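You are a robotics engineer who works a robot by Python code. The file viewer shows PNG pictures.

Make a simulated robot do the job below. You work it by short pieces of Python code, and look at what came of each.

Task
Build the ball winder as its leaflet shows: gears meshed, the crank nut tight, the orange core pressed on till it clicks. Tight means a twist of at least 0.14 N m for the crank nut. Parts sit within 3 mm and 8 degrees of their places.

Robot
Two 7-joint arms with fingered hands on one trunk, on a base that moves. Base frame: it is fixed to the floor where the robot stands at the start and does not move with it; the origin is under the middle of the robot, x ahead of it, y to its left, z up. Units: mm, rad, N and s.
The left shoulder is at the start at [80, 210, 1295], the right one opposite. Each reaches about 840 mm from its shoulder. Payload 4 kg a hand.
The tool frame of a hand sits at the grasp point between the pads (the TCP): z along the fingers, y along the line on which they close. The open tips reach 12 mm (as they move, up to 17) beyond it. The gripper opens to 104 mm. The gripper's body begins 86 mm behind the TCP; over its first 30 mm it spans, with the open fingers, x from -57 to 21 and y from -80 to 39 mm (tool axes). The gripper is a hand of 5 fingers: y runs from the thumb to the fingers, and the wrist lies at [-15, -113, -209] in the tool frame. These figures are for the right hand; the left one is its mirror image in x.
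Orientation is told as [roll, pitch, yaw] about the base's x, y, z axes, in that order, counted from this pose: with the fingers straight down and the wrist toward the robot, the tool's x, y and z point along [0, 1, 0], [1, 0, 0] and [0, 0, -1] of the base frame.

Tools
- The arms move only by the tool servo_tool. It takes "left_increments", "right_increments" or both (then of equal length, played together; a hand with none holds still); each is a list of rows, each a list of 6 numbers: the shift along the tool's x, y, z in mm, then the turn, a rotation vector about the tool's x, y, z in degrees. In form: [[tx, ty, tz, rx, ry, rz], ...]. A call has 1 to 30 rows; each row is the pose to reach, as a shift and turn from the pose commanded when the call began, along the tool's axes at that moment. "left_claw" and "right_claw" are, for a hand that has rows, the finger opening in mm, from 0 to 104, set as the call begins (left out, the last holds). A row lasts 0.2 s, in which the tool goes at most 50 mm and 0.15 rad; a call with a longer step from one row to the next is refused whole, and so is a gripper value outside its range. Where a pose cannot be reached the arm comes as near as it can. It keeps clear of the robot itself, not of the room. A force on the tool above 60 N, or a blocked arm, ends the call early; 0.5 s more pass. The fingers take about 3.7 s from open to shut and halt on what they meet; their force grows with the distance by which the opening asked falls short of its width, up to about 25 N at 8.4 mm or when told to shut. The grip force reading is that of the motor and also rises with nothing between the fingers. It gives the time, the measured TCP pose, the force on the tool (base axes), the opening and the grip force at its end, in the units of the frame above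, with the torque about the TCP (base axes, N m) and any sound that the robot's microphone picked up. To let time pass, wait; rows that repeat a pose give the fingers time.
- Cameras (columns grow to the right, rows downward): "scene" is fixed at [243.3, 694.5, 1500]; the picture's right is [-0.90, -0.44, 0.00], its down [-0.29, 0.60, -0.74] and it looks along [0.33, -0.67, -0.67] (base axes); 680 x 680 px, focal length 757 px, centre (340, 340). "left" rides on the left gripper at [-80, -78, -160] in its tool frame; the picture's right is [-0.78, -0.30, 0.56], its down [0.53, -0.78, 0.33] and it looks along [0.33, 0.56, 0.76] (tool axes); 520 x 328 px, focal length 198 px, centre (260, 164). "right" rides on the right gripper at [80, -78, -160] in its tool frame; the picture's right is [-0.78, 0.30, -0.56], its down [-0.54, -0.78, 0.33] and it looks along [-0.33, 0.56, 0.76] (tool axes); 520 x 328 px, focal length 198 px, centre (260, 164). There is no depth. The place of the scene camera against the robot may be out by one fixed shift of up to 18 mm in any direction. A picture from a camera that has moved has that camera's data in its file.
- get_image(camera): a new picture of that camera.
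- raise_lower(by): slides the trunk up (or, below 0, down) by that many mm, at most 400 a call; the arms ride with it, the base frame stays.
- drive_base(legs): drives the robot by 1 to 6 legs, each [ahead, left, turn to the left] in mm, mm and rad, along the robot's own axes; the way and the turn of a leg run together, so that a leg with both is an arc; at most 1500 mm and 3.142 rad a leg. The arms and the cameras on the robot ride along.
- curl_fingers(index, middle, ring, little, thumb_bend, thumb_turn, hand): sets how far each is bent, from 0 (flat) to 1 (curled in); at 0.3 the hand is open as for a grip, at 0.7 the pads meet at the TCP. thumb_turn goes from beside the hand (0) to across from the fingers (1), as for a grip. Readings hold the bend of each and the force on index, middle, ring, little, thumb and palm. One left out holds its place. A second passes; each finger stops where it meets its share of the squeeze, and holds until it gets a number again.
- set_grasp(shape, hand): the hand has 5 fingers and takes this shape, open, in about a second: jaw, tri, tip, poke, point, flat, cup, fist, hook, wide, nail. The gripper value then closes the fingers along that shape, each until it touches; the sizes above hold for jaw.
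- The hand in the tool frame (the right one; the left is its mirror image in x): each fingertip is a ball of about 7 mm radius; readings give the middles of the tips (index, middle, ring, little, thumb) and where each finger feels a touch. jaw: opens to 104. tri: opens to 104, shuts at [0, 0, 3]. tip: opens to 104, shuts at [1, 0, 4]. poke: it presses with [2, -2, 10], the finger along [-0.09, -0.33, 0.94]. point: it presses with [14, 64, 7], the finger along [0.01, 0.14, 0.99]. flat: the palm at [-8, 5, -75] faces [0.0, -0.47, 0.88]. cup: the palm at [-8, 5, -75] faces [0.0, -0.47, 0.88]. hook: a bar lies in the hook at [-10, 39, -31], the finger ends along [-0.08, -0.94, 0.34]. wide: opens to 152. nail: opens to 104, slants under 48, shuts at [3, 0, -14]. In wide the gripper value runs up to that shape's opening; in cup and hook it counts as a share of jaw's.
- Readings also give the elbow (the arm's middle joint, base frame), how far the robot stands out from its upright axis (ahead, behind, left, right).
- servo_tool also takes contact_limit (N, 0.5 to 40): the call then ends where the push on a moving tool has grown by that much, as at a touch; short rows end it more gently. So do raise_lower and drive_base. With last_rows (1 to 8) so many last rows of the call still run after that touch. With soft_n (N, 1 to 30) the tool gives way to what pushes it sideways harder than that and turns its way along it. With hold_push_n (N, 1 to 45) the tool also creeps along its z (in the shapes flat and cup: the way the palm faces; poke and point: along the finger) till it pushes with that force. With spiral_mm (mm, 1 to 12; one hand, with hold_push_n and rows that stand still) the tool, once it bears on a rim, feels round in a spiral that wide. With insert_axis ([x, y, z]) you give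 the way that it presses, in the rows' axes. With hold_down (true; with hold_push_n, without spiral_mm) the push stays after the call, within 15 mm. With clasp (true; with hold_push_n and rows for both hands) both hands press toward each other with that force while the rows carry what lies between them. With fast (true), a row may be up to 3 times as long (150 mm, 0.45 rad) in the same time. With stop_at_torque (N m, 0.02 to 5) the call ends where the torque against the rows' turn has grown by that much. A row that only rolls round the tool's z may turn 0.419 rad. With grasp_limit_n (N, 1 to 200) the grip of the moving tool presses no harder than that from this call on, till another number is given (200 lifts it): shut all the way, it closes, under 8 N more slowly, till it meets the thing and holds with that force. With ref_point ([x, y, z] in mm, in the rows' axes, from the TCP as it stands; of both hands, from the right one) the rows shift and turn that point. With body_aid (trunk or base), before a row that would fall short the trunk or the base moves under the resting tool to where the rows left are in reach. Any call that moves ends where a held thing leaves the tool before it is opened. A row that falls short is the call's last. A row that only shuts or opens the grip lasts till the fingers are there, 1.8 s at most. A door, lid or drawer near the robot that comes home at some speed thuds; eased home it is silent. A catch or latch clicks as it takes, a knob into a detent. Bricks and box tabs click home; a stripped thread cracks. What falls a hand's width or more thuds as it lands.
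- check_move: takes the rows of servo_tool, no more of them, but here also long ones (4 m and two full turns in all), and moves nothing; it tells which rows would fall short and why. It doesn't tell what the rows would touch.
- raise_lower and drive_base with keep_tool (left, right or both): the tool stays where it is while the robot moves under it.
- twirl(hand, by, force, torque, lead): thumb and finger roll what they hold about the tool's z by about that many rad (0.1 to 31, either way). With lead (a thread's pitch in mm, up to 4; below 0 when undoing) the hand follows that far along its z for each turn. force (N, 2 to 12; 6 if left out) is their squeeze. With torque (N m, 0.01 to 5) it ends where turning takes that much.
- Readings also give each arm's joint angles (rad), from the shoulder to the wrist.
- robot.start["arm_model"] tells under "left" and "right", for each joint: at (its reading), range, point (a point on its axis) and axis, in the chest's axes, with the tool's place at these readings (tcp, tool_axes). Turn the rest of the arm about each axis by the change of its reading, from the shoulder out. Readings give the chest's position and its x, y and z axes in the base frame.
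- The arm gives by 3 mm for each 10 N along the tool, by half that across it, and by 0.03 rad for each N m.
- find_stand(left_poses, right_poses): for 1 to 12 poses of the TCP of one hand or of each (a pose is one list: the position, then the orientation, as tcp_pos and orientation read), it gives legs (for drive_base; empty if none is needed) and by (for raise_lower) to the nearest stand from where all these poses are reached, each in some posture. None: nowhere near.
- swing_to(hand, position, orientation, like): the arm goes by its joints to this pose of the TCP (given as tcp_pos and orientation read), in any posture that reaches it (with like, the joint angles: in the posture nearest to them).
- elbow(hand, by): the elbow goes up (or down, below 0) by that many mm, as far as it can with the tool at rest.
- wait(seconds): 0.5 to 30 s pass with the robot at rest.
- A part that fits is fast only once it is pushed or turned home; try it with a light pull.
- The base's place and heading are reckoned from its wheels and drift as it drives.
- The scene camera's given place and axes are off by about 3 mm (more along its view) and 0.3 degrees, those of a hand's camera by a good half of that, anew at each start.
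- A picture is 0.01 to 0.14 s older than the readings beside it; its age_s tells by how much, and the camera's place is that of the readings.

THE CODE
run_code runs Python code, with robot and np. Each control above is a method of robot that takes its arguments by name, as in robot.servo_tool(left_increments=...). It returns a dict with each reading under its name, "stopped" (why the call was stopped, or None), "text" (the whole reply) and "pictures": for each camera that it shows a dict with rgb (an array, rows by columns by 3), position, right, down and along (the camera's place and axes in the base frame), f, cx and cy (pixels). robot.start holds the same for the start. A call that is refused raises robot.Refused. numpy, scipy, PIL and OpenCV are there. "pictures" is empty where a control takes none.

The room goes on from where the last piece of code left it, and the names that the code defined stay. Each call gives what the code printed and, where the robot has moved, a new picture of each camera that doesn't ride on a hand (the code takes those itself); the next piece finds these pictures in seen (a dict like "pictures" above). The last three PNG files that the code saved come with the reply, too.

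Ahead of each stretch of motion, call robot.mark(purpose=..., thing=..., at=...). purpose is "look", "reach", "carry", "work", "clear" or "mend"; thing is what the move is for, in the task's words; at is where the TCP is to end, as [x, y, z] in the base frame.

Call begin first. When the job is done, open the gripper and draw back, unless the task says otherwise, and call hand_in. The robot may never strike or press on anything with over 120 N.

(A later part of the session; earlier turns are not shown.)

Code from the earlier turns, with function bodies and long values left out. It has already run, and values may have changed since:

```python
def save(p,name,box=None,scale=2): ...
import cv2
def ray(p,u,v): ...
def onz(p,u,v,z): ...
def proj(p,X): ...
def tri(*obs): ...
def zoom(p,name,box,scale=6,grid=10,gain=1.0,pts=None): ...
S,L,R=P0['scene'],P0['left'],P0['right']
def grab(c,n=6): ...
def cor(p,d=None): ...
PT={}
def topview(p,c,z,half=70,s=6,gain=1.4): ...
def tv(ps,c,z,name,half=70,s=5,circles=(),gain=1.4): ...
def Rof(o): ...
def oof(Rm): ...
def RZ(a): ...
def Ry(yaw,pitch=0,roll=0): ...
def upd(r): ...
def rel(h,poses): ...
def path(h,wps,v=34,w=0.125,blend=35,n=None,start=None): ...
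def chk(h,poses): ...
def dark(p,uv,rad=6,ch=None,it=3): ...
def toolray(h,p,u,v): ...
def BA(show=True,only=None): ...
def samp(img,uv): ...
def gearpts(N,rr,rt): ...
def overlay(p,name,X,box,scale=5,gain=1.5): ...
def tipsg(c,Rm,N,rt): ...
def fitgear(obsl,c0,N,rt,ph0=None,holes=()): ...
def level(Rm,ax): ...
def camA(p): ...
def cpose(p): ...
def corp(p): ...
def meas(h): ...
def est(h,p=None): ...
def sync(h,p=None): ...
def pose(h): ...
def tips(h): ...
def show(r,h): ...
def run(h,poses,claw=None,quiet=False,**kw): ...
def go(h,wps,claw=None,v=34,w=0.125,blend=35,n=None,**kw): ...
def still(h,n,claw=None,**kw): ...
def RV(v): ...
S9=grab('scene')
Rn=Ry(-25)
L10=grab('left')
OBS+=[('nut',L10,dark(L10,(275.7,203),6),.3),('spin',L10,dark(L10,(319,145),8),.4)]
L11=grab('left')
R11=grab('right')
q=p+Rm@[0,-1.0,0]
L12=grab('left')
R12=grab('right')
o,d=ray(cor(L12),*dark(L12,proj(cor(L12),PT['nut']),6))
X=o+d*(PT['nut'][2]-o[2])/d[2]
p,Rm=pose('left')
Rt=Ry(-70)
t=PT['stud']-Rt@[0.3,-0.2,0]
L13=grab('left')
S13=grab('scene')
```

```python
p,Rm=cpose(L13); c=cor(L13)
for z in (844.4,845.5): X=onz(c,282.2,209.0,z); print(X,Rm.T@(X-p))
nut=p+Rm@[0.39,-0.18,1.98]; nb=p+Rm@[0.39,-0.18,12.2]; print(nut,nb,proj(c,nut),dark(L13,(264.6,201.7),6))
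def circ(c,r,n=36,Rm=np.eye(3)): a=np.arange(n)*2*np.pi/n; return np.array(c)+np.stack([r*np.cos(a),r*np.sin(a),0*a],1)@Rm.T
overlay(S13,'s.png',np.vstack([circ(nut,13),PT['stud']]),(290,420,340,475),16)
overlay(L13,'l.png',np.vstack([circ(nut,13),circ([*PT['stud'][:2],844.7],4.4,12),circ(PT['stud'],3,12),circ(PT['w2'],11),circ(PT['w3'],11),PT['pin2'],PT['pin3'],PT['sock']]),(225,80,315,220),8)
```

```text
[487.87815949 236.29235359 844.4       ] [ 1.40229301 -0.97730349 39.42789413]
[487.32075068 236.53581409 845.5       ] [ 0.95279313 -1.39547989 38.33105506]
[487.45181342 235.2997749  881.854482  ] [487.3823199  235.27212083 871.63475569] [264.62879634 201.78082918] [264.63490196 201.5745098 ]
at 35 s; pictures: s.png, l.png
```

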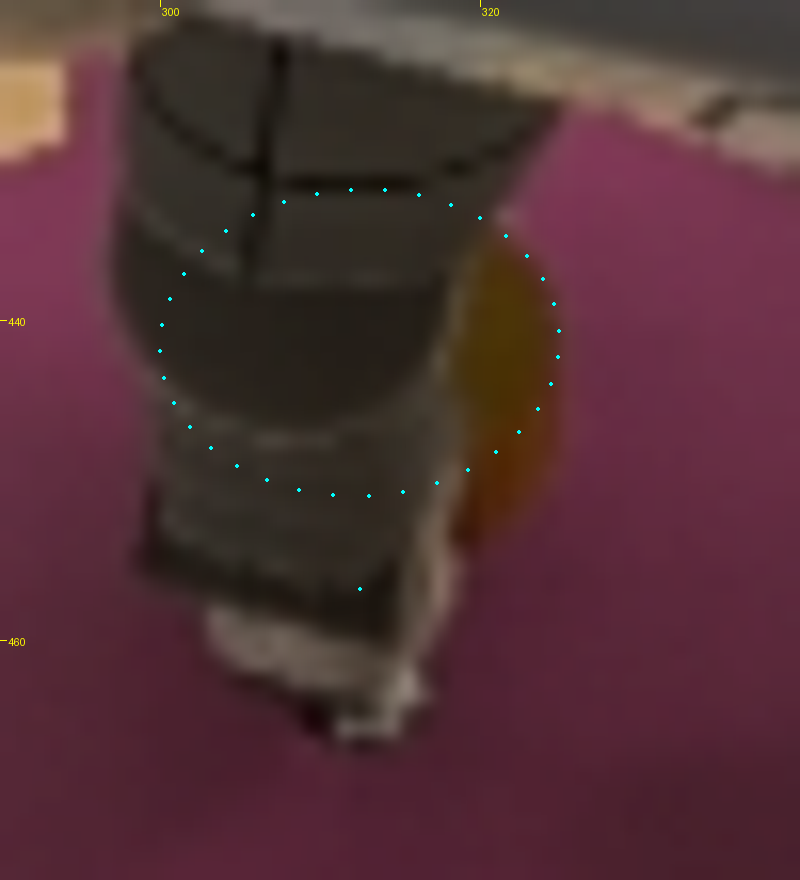

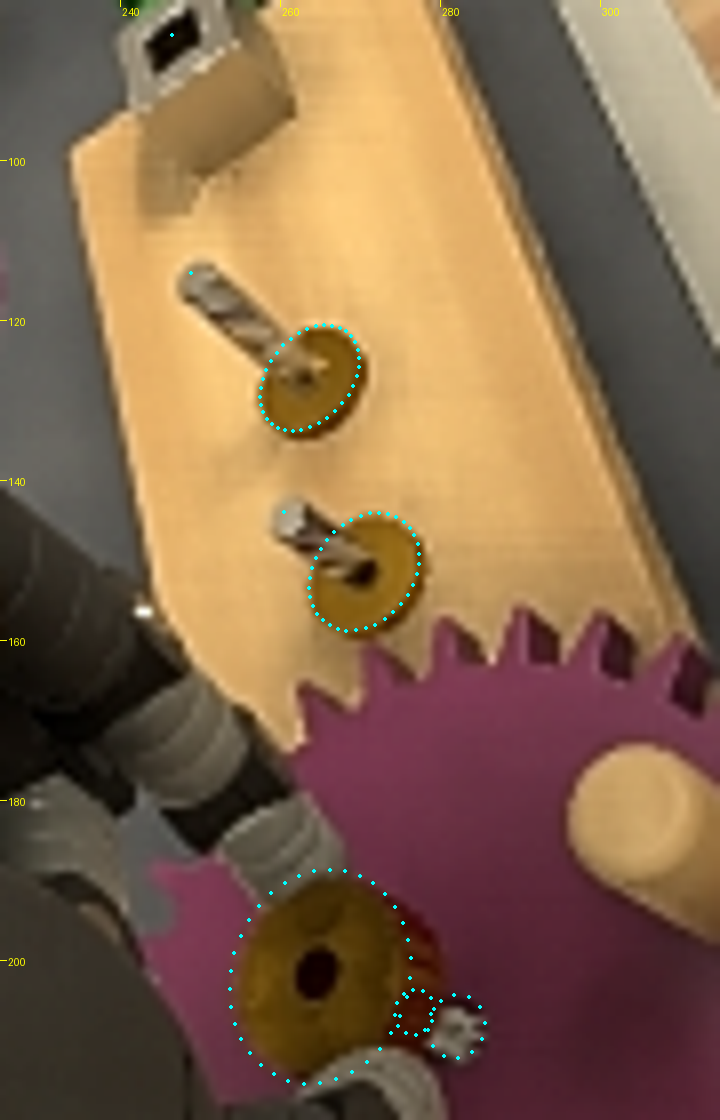

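```python
p,Rm=pose('left'); q=p+[0.5,0.5,0]; Rm2=RV([0.3,0,0])@Rm
r=go('left',[([q[0],q[1],877],Rm2),([q[0],q[1],862],Rm2)],v=2.2,blend=2,contact_limit=1.5)
L14=grab('left');S14=grab('scene')
p,Rm=cpose(L14); print(dark(L14,(264.6,201.7),6), p+Rm@[0.39,-0.18,12.2])
zoom(L14,'l.png',(235,170,300,235),14,10,1.8)
zoom(S14,'s.png',(280,420,350,490),12,10,1.5)
```

```text
t 37.8 stopped stopped in row 9 (left hand): the force on the tool changed by as much as was asked; the commanded pose now lies on the row's line, as far along as the tool got EST [488.4 236.2 871.8] [ -0.39   0.19 -70.15] CMD [488.4 236.2 871.8] [ -0.39   0.19 -70.15]
{'_tcp_pos': [489.7, 237.7, 872.0], '_force': [0.2, 0.2, 0.7], '_moment': [-0.03, 0.01, -0.03], '_width': 20.5, '_grasp_force': 8.3, '_finger forces': [6.6, 0.1, 0.1, 0.0, 6.8, 0.0], '_fingertips': [[-1.3, 16.5, 4.3], [7.4, -1.6, -59.2], [24.3, -3.5, -64.1], [36.6, -5.1, -70.0], [-0.3, -18.5, 3.3]], '_touch': [[-1.5, 12.4, 4.5], None, None, None, [0.0, -11.4, 2.2]], '_joint angles': [0.424, 0.459, -0.115, 1.267, 0.696, -1.674, -1.449]} {}
[265.37997272 201.9212321 ] [488.12346343 236.02859653 859.58874843]
at 38 s; pictures: scene, l.png, s.png
```

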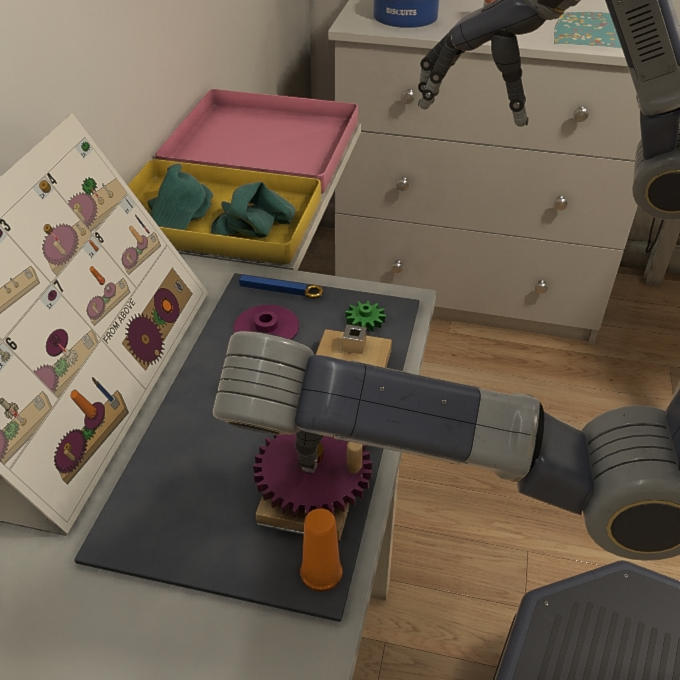

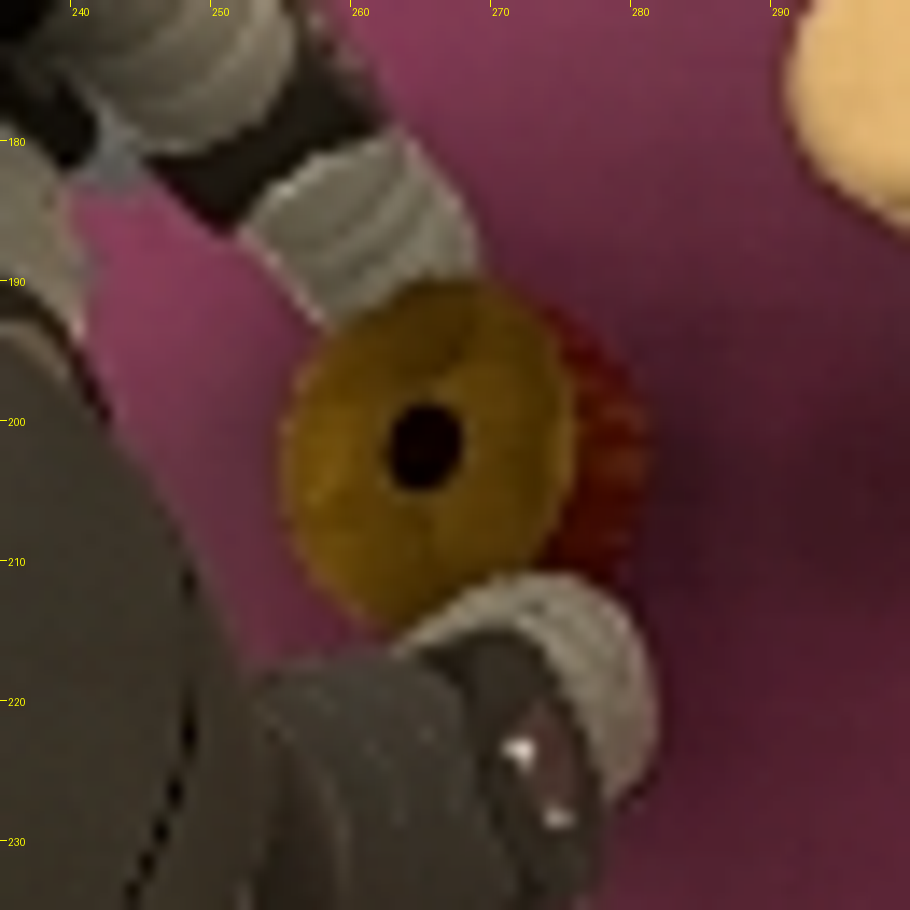

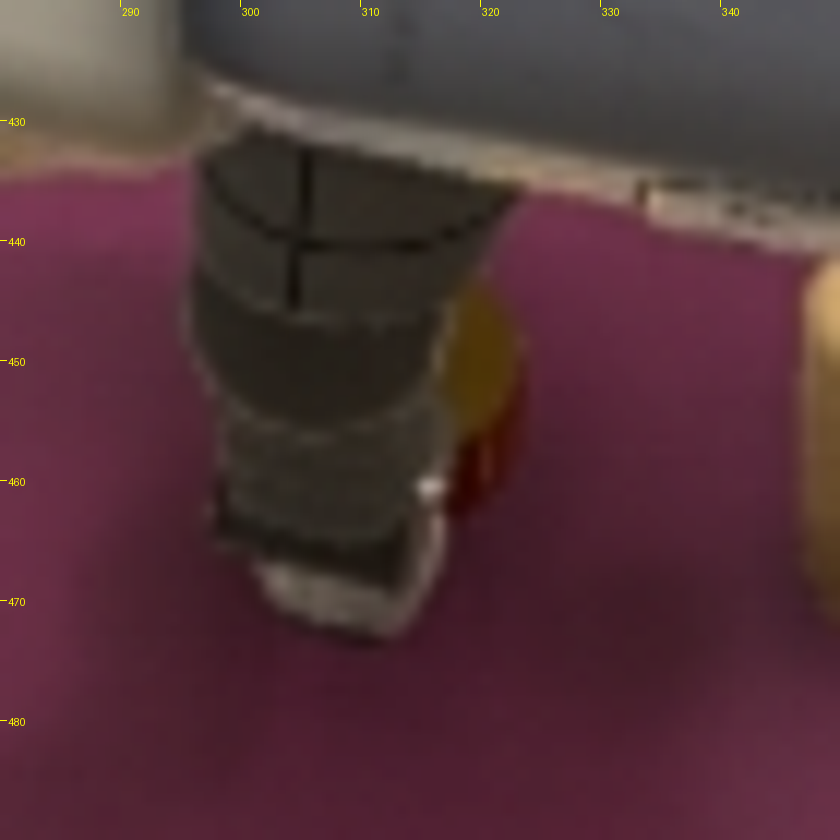

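```python
robot.mark(purpose='work',thing='crank nut',at=[488,236,860])
r=upd(robot.servo_tool(left_increments=[[0,0,0,0,0,a] for a in (0,2,6,12,18,24,29,32)],hold_push_n=2.5,ref_point=[-0.3,-0.4,0])); sync('left'); show(r,'left')
L15=grab('left'); print(dark(L15,(264.6,201.7),6))
p,Rm=pose('left')
r=run('left',[(p+[0,0,z],Rm) for z in (0.6,1.2,1.8,1.8,1.8)])
L16=grab('left'); print(dark(L16,(264.6,201.7),6))
zoom(L15,'l.png',(235,170,300,235),10,10,1.8)
zoom(L16,'l2.png',(235,170,300,235),10,10,1.8)
```

```text
t 39.8 stopped None EST [488.9 235.5 868.6] [  -0.25    0.   -102.15] CMD [488.9 235.5 868.6] [  -0.25    0.   -102.15]
{'_tcp_pos': [489.5, 236.5, 867.6], '_force': [-0.9, -0.9, 0.6], '_moment': [-0.03, -0.01, 0.02], '_width': 20.5, '_grasp_force': 8.5, '_finger forces': [7.8, 0.1, 0.0, 0.0, 6.3, 0.1], '_fingertips': [[-0.2, 17.6, 4.0], [7.4, -1.6, -59.2], [24.3, -3.5, -64.1], [37.1, -4.6, -70.9], [-0.3, -18.5, 3.3]], '_touch': [[-0.3, 12.8, 3.6], None, None, None, [-0.2, -11.8, 2.9]], '_joint angles': [0.408, 0.661, -0.23, 0.965, 0.745, -1.862, -1.899]} {}
[265.20880361 201.31941309]
t 40.9 stopped None EST [489.1 236.7 869.2] [  -0.31    0.   -102.04] CMD [488.9 235.5 870.4] [  -0.25    0.   -102.15]
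{'_tcp_pos': [489.8, 237.2, 869.6], '_force': [-0.1, -2.6, -1.4], '_mean force': [-0.89, -2.49, -1.24], '_moment': [-0.07, 0.02, -0.02], '_width': 20.3, '_grasp_force': 7.6, '_finger forces': [8.3, 0.0, 0.0, 0.0, 5.5, 0.1], '_fingertips': [[-0.2, 17.6, 4.0], [7.4, -1.6, -59.2], [24.3, -3.5, -64.1], [37.1, -4.6, -70.9], [-1.6, -17.4, 2.5]], '_touch': [[-0.9, 13.3, 4.3], None, None, None, [-0.1, -11.7, 2.8]], '_joint angles': [0.41, 0.665, -0.229, 0.965, 0.745, -1.864, -1.895]} {}
[265.18310706 201.42129232]
at 41 s; pictures: scene, l.png, l2.png
```

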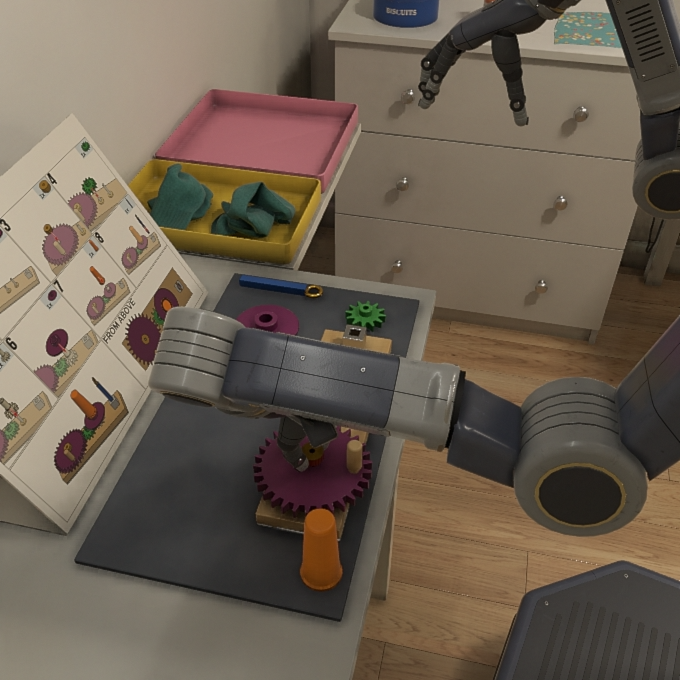

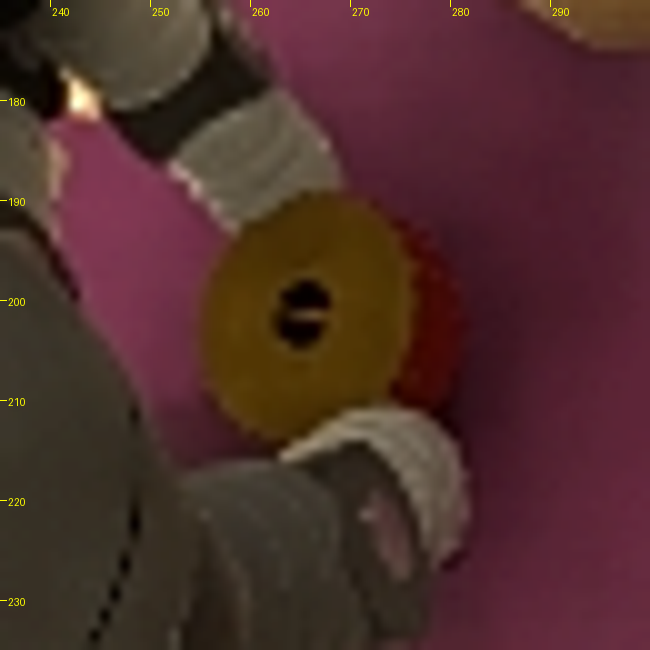

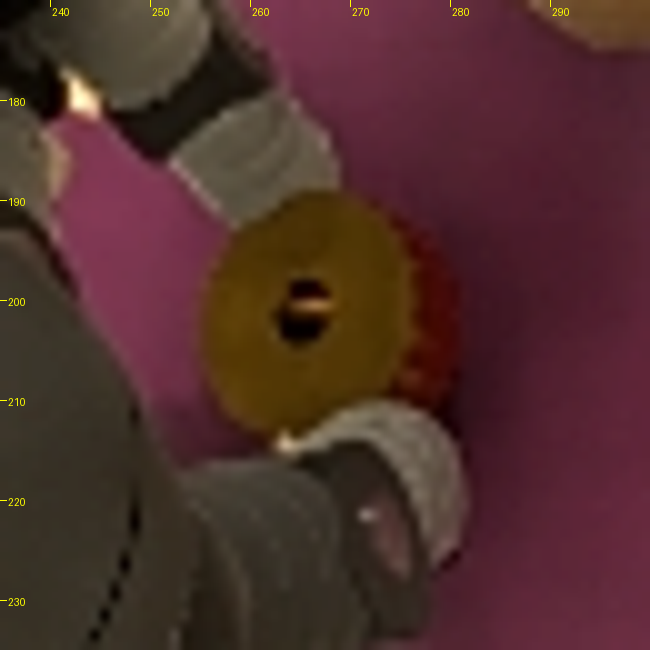

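```python
p,Rm=pose('left')
r=run('left',[(p+[-0.2,-0.4,-1.0],Rm),(p+[-0.4,-0.7,-2.2],Rm)])
r=upd(robot.twirl(hand='left',by=9,lead=1.0,torque=0.08)); sync('left'); show(r,'left'); print(r['text'][-400:])
L17=grab('left');S17=grab('scene'); print(dark(L17,(264.6,201.7),6))
zoom(L17,'l.png',(235,170,300,235),10,10,1.8)
zoom(S17,'s.png',(280,420,350,490),12,10,1.5)
```

```text
t 41.7 stopped None EST [488.5 235.7 867.3] [-2.7000e-01 -5.0000e-02 -1.0199e+02] CMD [488.5 234.8 868.2] [  -0.25    0.   -102.15]
{'_tcp_pos': [488.8, 235.7, 868.5], '_force': [-0.3, -1.5, -0.4], '_moment': [0.0, 0.0, 0.04], '_width': 20.3, '_grasp_force': 8.0, '_finger forces': [7.1, 0.0, 0.1, 0.0, 6.7, 0.1], '_fingertips': [[-0.2, 17.6, 4.0], [7.4, -1.6, -59.2], [24.3, -3.5, -64.1], [37.1, -4.6, -70.9], [-1.6, -17.4, 2.5]], '_touch': [[-0.4, 13.1, 4.5], None, None, None, [-0.4, -11.5, 3.8]], '_joint angles': [0.408, 0.661, -0.23, 0.967, 0.744, -1.861, -1.895]} {}
t 71.9 stopped None EST [488.2 236.4 867. ] [-3.3000e-01  6.0000e-02 -1.0206e+02] CMD [488.2 236.4 867. ] [-3.3000e-01  6.0000e-02 -1.0206e+02]
{'_tcp_pos': [489.2, 235.8, 866.4], '_force': [0.4, 0.6, 0.0], '_moment': [0.02, -0.01, 0.01], '_width': 28.0, '_grasp_force': 0.1, '_finger forces': [0.1, 0.0, 0.1, 0.0, 0.0, 0.0], '_fingertips': [[0.2, 21.7, 3.8], [8.0, -2.4, -50.5], [24.2, -5.9, -58.9], [36.7, -7.9, -65.9], [0.4, -22.3, 2.8]], '_joint angles': [0.408, 0.66, -0.23, 0.963, 0.744, -1.855, -1.899]} {'fingers rolled': 8.988, 'strokes': 15}
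.2, -58.7, 2.6]]
right_joint angles: [0.049, 0.585, -0.239, 2.053, 0.016, -1.986, 0.204]
right_elbow: [229.7, -222.8, 1034.9]
trunk travel left (down, up): [-670.0, 170.0]
robot x, y, heading: [-2.2, -1.4, 0.002]
stands out: [573.0, 270.0, 396.0, 277.0]
chest position: [3.4, 1.2, 1295.0]
chest axes: [[1.0, 0.0, -0.0026], [0.0, 1.0, -0.0004], [0.0026, 0.0004, 1.0]]
fingers rolled: 8.988
strokes: 15
[266.53146853 202.01398601]
at 72 s; pictures: scene, l.png, s.png
```

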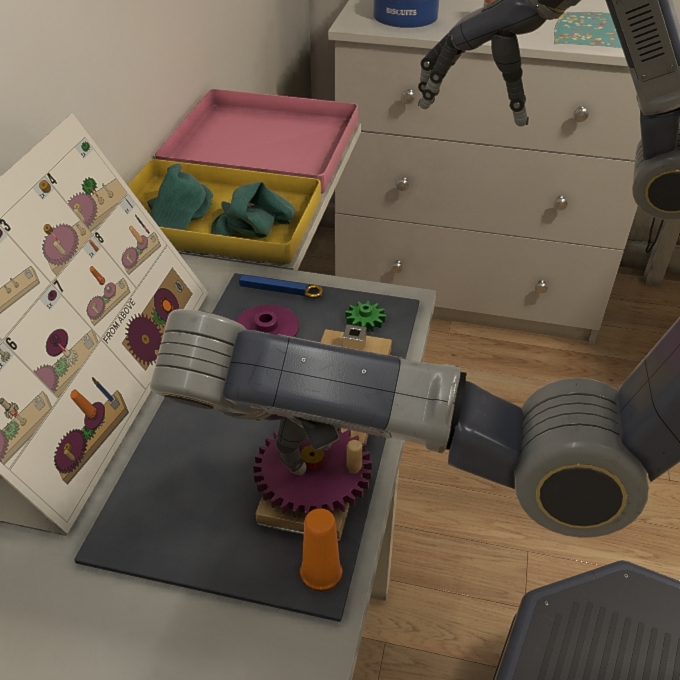

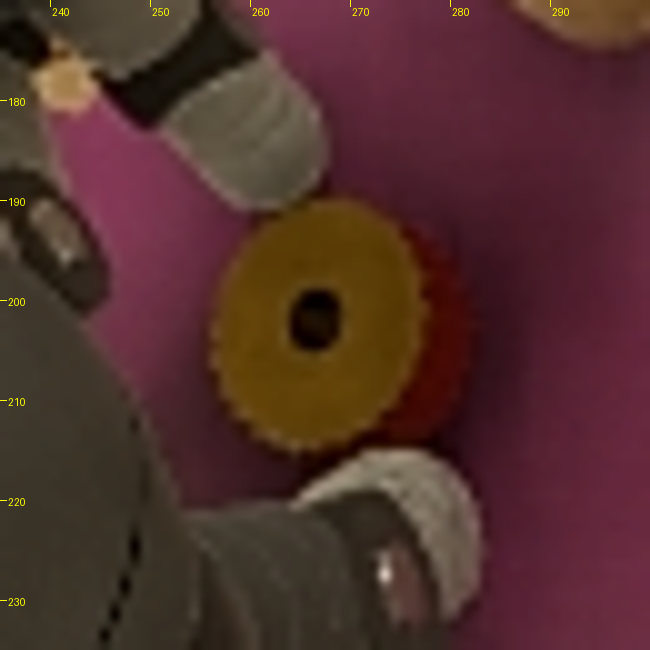

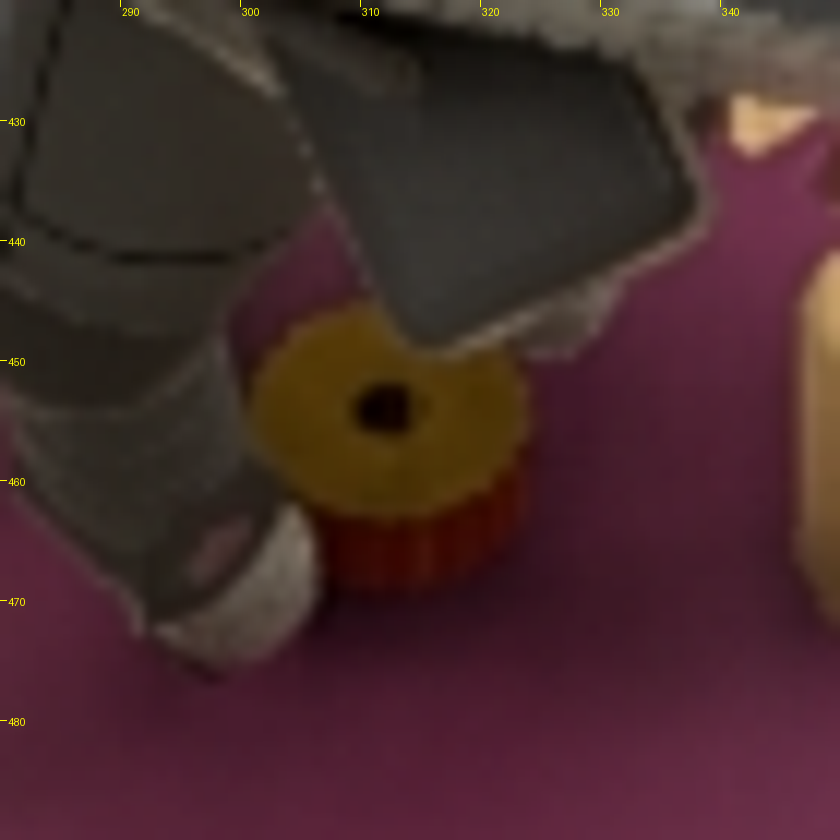

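```python
def onaxis(p,uv,xy):
    o,d=ray(cor(p),*uv); s=((np.array(xy[:2])-o[:2])@d[:2])/(d[:2]@d[:2]); X=o+s*d; return X.round(2)
ax=[488.0,235.7]
for nm,q,uv in (('L14',L14,(265.38,201.92)),('L15',L15,(265.3,201.3)),('L16',L16,(265.3,201.2)),('L17',L17,(266.53,202.0)),('S17',S17,dark(S17,(312.3,454),6))): print(nm,onaxis(q,uv,ax))
print('gear top S9',onaxis(S9,(312.4,462.8),ax),'L13',onaxis(L13,(282.2,209),ax))
```

```text
L14 [488.11 235.95 868.57]
L15 [488.02 235.71 867.44]
L16 [488.69 236.16 866.25]
L17 [488.3  235.9  860.93]
S17 [488.22 235.82 861.28]
gear top S9 [488.13 235.77 846.72] L13 [488.2  236.15 843.77]
at 72 s; pictures: none, as the robot has not moved
```

```python
p,Rm=pose('left')
r=run('left',[(p+[0,-0.2,-2],Rm),(p+[0,-0.3,-5],Rm),(p+[0,-0.4,-6.8],Rm)],contact_limit=2)
r=upd(robot.twirl(hand='left',by=18,lead=0.25,torque=0.19,force=8)); sync('left'); show(r,'left'); print(r['text'][:300]); print(r['text'][-200:])
L18=grab('left');S18=grab('scene')
zoom(L18,'l.png',(235,170,300,235),10,10,1.8)
zoom(S18,'s.png',(280,420,350,490),12,10,1.5)
```

```text
t 73.4 stopped stopped in row 3 (left hand): the force on the tool changed by as much as was asked; the commanded pose now lies on the row's line, as far along as the tool got EST [488.7 235.1 859.4] [-2.70e-01  2.00e-02 -1.02e+02] CMD [488.7 235.1 859.4] [-2.70e-01  2.00e-02 -1.02e+02]
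{'_tcp_pos': [489.0, 237.0, 860.2], '_force': [0.8, 0.8, -0.1], '_moment': [0.01, -0.04, -0.01], '_width': 29.0, '_grasp_force': 0.1, '_finger forces': [0.3, 0.0, 0.0, 0.0, 0.1, 0.0], '_fingertips': [[0.2, 21.7, 3.8], [8.9, -4.6, -46.5], [25.2, -7.6, -56.7], [35.9, -8.9, -61.6], [0.4, -22.3, 2.8]], '_joint angles': [0.407, 0.66, -0.232, 0.944, 0.742, -1.84, -1.909]} {}
t 135.0 stopped None EST [488.2 235.1 859.3] [-4.4000e-01  8.0000e-02 -1.0231e+02] CMD [488.2 235.1 859.3] [-4.4000e-01  8.0000e-02 -1.0231e+02]
{'_tcp_pos': [488.7, 236.7, 859.8], '_force': [-0.9, -0.1, 1.7], '_mean force': [0.29, -1.04, 0.36], '_moment': [-0.01, 0.01, -0.02], '_width': 29.0, '_grasp_force': 0.0, '_finger forces': [1.5, 0.1, 0.0, 0.1, 0.2, 0.0], '_fingertips': [[-2.1, 19.9, 3.4], [9.0, -3.4, -51.2], [24.4, -5.8, -58.7], [36.4, -6.6, -64.8], [2.3, -21.7, 3.3]], '_touch': [[-6.0, 22.1, 11.3], None, None, None, None], '_joint angles': [0.405, 0.661, -0.234, 0.937, 0.74, -1.841, -1.913]} {'fingers rolled': 17.837, 'strokes': 30}
t: 135.0
left_tcp_pos: [488.7, 236.7, 859.8]
left_orientation: [-0.006, 0.001, -1.785]
left_force: [-0.9, -0.1, 1.7]
left_mean force: [0.29, -1.04, 0.36]
left_moment: [-0.01, 0.01, -0.02]
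left_width: 29.0
left_grasp_force: 0.0
left_shape: tip
left_bend: [0.6, 0.95, 0.98, 0.99, 0.59, 1.0]
left_finger
1.4, 0.002]
stands out: [575.0, 270.0, 394.0, 277.0]
chest position: [3.3, 1.1, 1295.0]
chest axes: [[1.0, 0.0, -0.0025], [0.0, 1.0, -0.0003], [0.0025, 0.0003, 1.0]]
fingers rolled: 17.837
strokes: 30
at 135 s; pictures: scene, l.png, s.png
```

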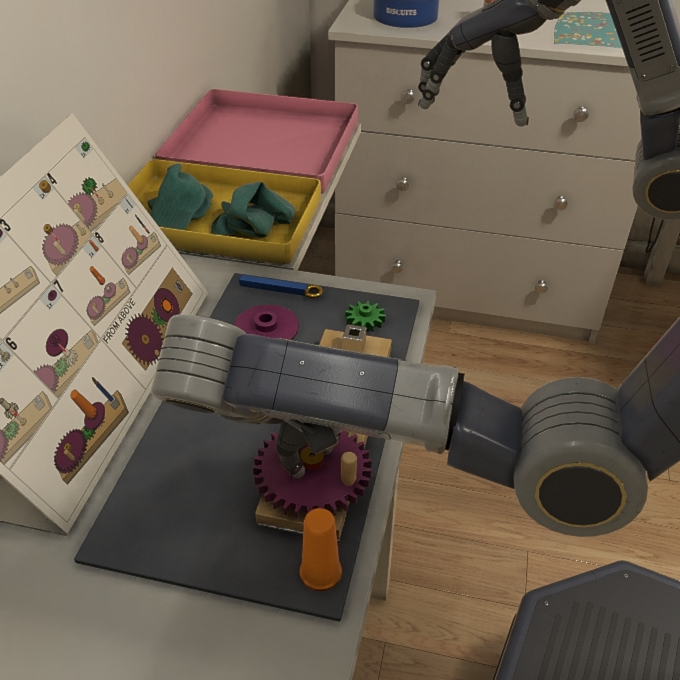

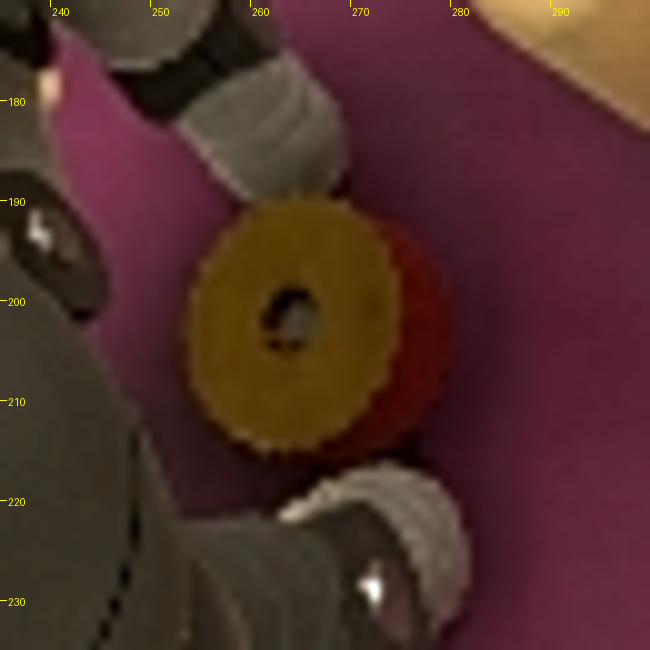

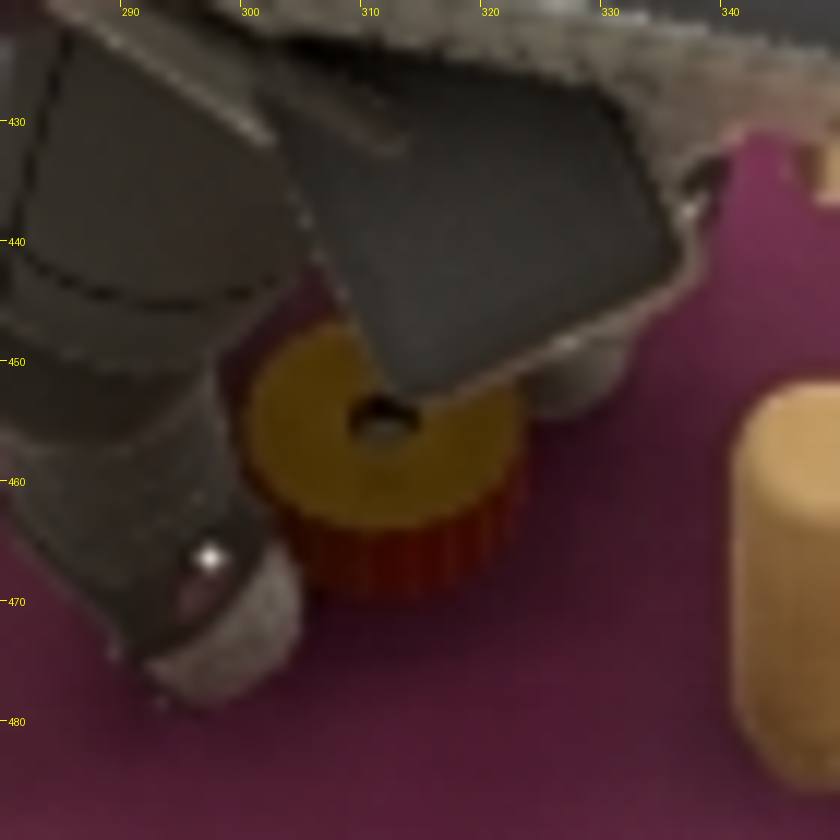

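```python
print(onaxis(L18,(264.0,201.9),ax),onaxis(S18,(312.0,455.3),ax),tri((cor(L18),264.0,201.9),(cor(S18),312.0,455.3)))
def shift(a,b,box):
    A=a['rgb'][box[1]:box[3],box[0]:box[2]].astype(np.float32).mean(2);B=b['rgb'][box[1]:box[3],box[0]:box[2]].astype(np.float32).mean(2)
    W=np.eye(2,3,dtype=np.float32); cc,W=cv2.findTransformECC(A,B,W,cv2.MOTION_TRANSLATION,(3,100,1e-5),None,3); return W[:,2].round(2),round(cc,3)
for q in (S9,S17,S18): print(shift(S,q,(250,512,280,535)),shift(S,q,(342,324,366,338)),shift(S,q,(190,395,220,425)))
zoom(L18,'l.png',(200,110,360,290),5,20,1.5)
```

```text
[488.08 235.75 859.71] [488.27 235.85 859.28] (array([489.1379868 , 234.22362143, 857.01471587]), [0.0, 0.0])
Traceback (most recent call last):
  File "code31", line 6, in <module>
    for q in (S9,S17,S18): print(shift(S,q,(250,512,280,535)),shift(S,q,(342,324,366,338)),shift(S,q,(190,395,220,425)))
                                                              ~~~~~^^^^^^^^^^^^^^^^^^^^^^^
  File "code31", line 5, in shift
    W=np.eye(2,3,dtype=np.float32); cc,W=cv2.findTransformECC(A,B,W,cv2.MOTION_TRANSLATION,(3,100,1e-5),None,3); return W[:,2].round(2),round(cc,3)
                                         ~~~~~~~~~~~~~~~~~~~~^^^^^^^^^^^^^^^^^^^^^^^^^^^^^^^^^^^^^^^^^^^^^^^^^^
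cv2.error: OpenCV(4.12.0) /io/opencv/modules/video/src/ecc.cpp:589: error: (-7:Iterations do not converge) The algorithm stopped before its convergence. The correlation is going to be minimized. Images may be uncorrelated or non-overlapped in function 'findTransformECC'
at 135 s; pictures: none, as the robot has not moved
```

```python
for q in (S9,S17,S18): print(shift(S,q,(250,512,280,535)))
print(shift(S,S18,(342,324,366,338)))
zoom(L18,'l.png',(200,110,360,290),5,20,1.5)
```

```text
(array([-1.39,  0.27], dtype=float32), 0.851)
(array([-1.13,  0.45], dtype=float32), 0.877)
(array([-1.49, -0.08], dtype=float32), 0.849)
(array([-0.27, -0.19], dtype=float32), 0.946)
at 135 s; pictures: l.png
```

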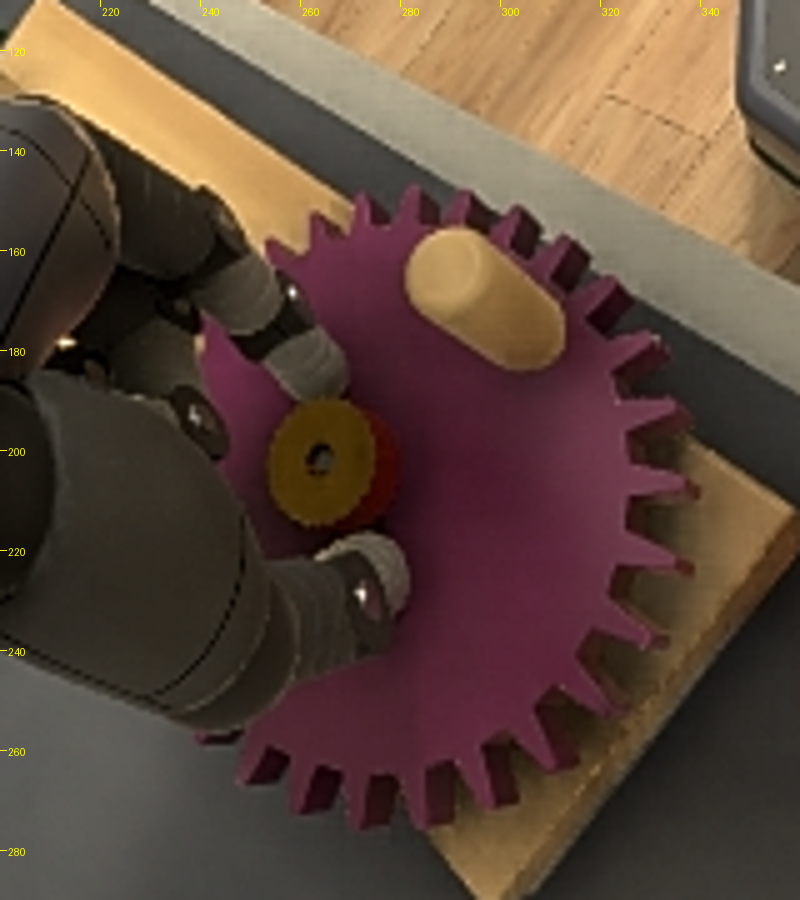

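```python
p,Rm=pose('left')
r=run('left',[(p+[0,0.3,1.4],Rm)])
r=upd(robot.twirl(hand='left',by=18,lead=0.05,torque=0.19,force=8)); sync('left'); show(r,'left'); print(r['text'][-200:])
L19=grab('left');S19=grab('scene')
zoom(L19,'l.png',(235,170,300,235),10,10,1.8)
zoom(S19,'s.png',(280,420,350,490),12,10,1.5)
```

```text
t 135.4 stopped None EST [488.2 235.3 859.5] [  -0.44    0.13 -102.29] CMD [488.2 235.4 860.7] [-4.4000e-01  8.0000e-02 -1.0231e+02]
{'_tcp_pos': [488.7, 236.9, 860.0], '_force': [-0.2, 0.3, 0.9], '_moment': [0.01, 0.0, -0.02], '_width': 29.8, '_grasp_force': 0.1, '_finger forces': [0.2, 0.0, 0.0, 0.1, 0.0, 0.1], '_fingertips': [[0.1, 22.3, 3.4], [7.3, -3.8, -48.2], [25.5, -5.6, -57.1], [36.3, -7.5, -62.8], [-0.1, -23.0, 2.5]], '_joint angles': [0.405, 0.661, -0.234, 0.939, 0.74, -1.841, -1.911]} {}
t 166.5 stopped it turns too hard, or the strokes slip, at about 0.17 N m EST [490.2 245.4 860.7] [  -1.56   -0.37 -128.08] CMD [490.2 245.4 860.7] [  -1.56   -0.37 -128.08]
{'_tcp_pos': [490.7, 245.9, 860.9], '_force': [0.4, 0.3, 1.3], '_mean force': [-0.15, -0.06, 0.6], '_moment': [0.03, 0.04, 0.01], '_width': 33.2, '_grasp_force': 0.0, '_finger forces': [0.9, 0.0, 0.0, 0.0, 0.2, 0.1], '_fingertips': [[-0.4, 23.6, 4.1], [7.9, -3.5, -46.7], [24.8, -6.7, -54.8], [35.7, -8.2, -61.8], [-0.2, -25.0, 2.4]], '_touch': [[-2.7, 26.4, 13.5], None, None, None, None], '_joint angles': [0.346, 0.84, -0.347, 0.656, 0.71, -1.944, -2.297]} {'fingers rolled': 4.084, 'strokes': 7}
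on: [3.5, 1.2, 1295.0]
chest axes: [[1.0, 0.0, -0.0027], [0.0, 1.0, -0.0003], [0.0027, 0.0003, 1.0]]
fingers rolled: 4.084
strokes: 7
stopped: it turns too hard, or the strokes slip, at about 0.17 N m
at 167 s; pictures: scene, l.png, s.png
```

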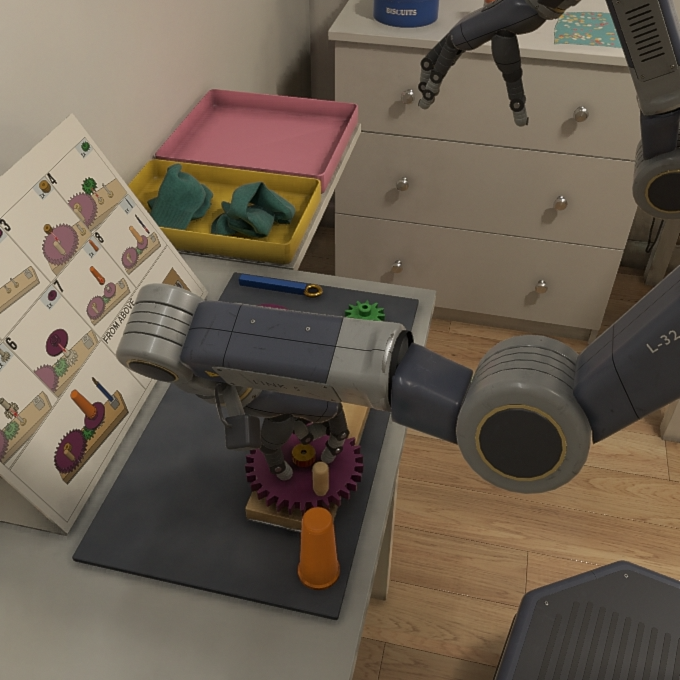

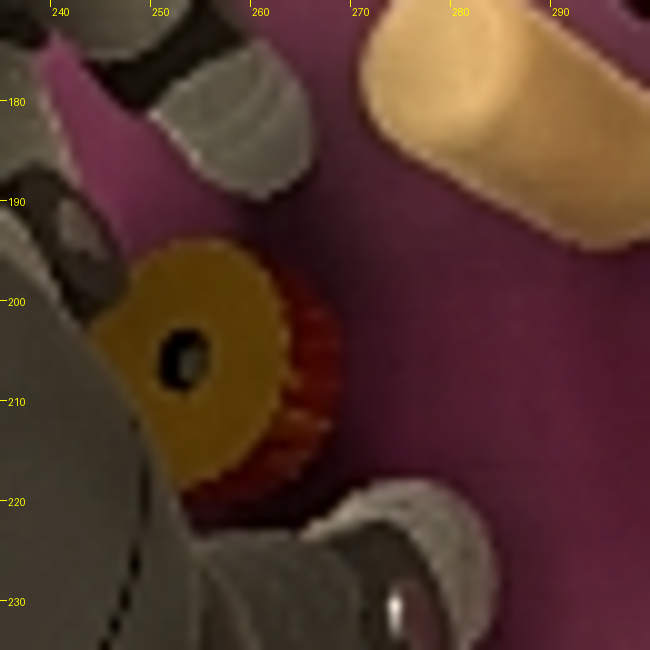

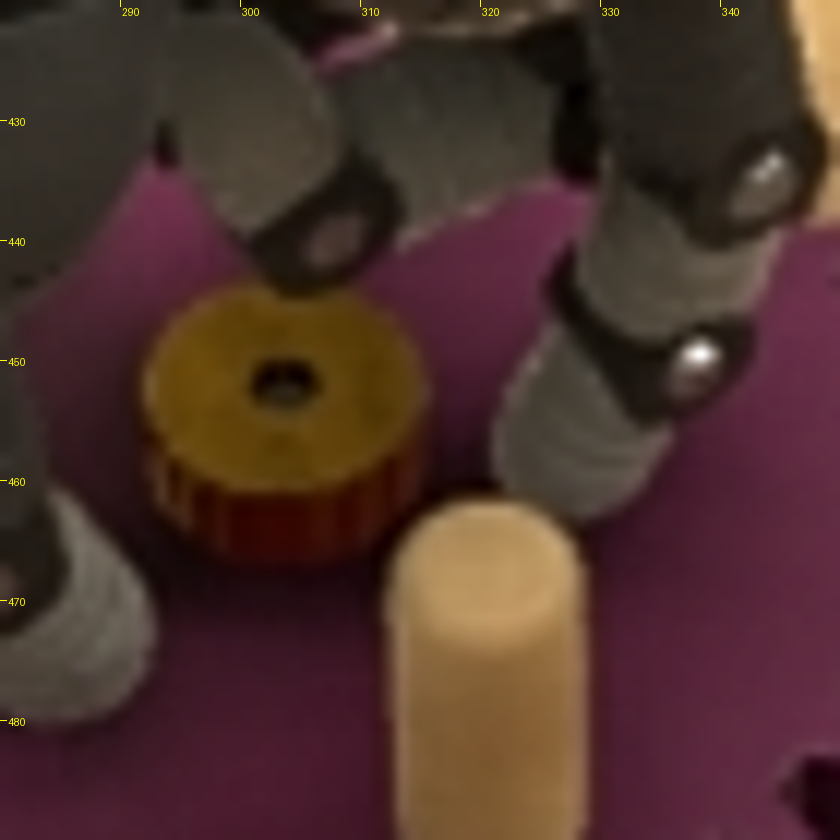

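```python
X,e=tri((cor(L19),253.3,205.9),(cor(S19),303.8,452.0)); print(X,e, onz(cor(S19),303.8,452.0,859),onz(cor(L19),253.3,205.9,859), 'handle',onz(cor(S19),320.8,467.5,885))
N=onz(cor(S19),303.8,452.0,859)
robot.mark(purpose='mend',thing='crank nut',at=[round(N[0]),round(N[1]),862])
p,Rm=pose('left')
wps=[(p+[0,0,55],Ry(-124)),([N[0],N[1],915],Ry(15))]
ps=path('left',wps,blend=20); print(len(ps)); chk('left',ps)
r=run('left',ps,claw=42)
L20=grab('left');S20=grab('scene');R20=grab('right')
zoom(L20,'l.png',(180,60,520,328),4,20,1.3)
zoom(R20,'r.png',(0,0,230,200),5,20,1.3)
```

```text
[499.72221293 232.99737634 855.65851293] [0.1, 0.1] [498.31847021 235.49959518 859.        ] [499.30212606 235.31935601 859.        ] handle [462.87980864 264.32337241 885.        ]
24
every row is in reach
left fingertips at the last pose, as now bent (base frame): [[521.0, 242.0, 910.0], [492.0, 243.0, 961.0], [485.0, 258.0, 969.0], [481.0, 268.0, 976.0], [474.0, 229.0, 911.0]]
t 171.7 stopped None EST [497.7 236.2 914.9] [-0.18 -0.34 15.19] CMD [498.3 235.5 915. ] [ 0.  0. 15.]
{'_tcp_pos': [497.9, 235.6, 915.6], '_force': [0.1, -0.1, -0.4], '_moment': [0.01, 0.0, 0.0], '_width': 42.7, '_grasp_force': 0.1, '_finger forces': [0.0, 0.0, 0.0, 0.0, 0.1, 0.0], '_fingertips': [[0.7, 27.7, 3.5], [7.9, -3.5, -46.7], [24.8, -6.7, -54.8], [35.7, -8.2, -61.8], [0.0, -29.3, 2.5]], '_joint angles': [0.284, 0.171, -0.279, 1.78, -0.119, -1.314, 0.267]} {}
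at 172 s; pictures: scene, l.png, r.png
```

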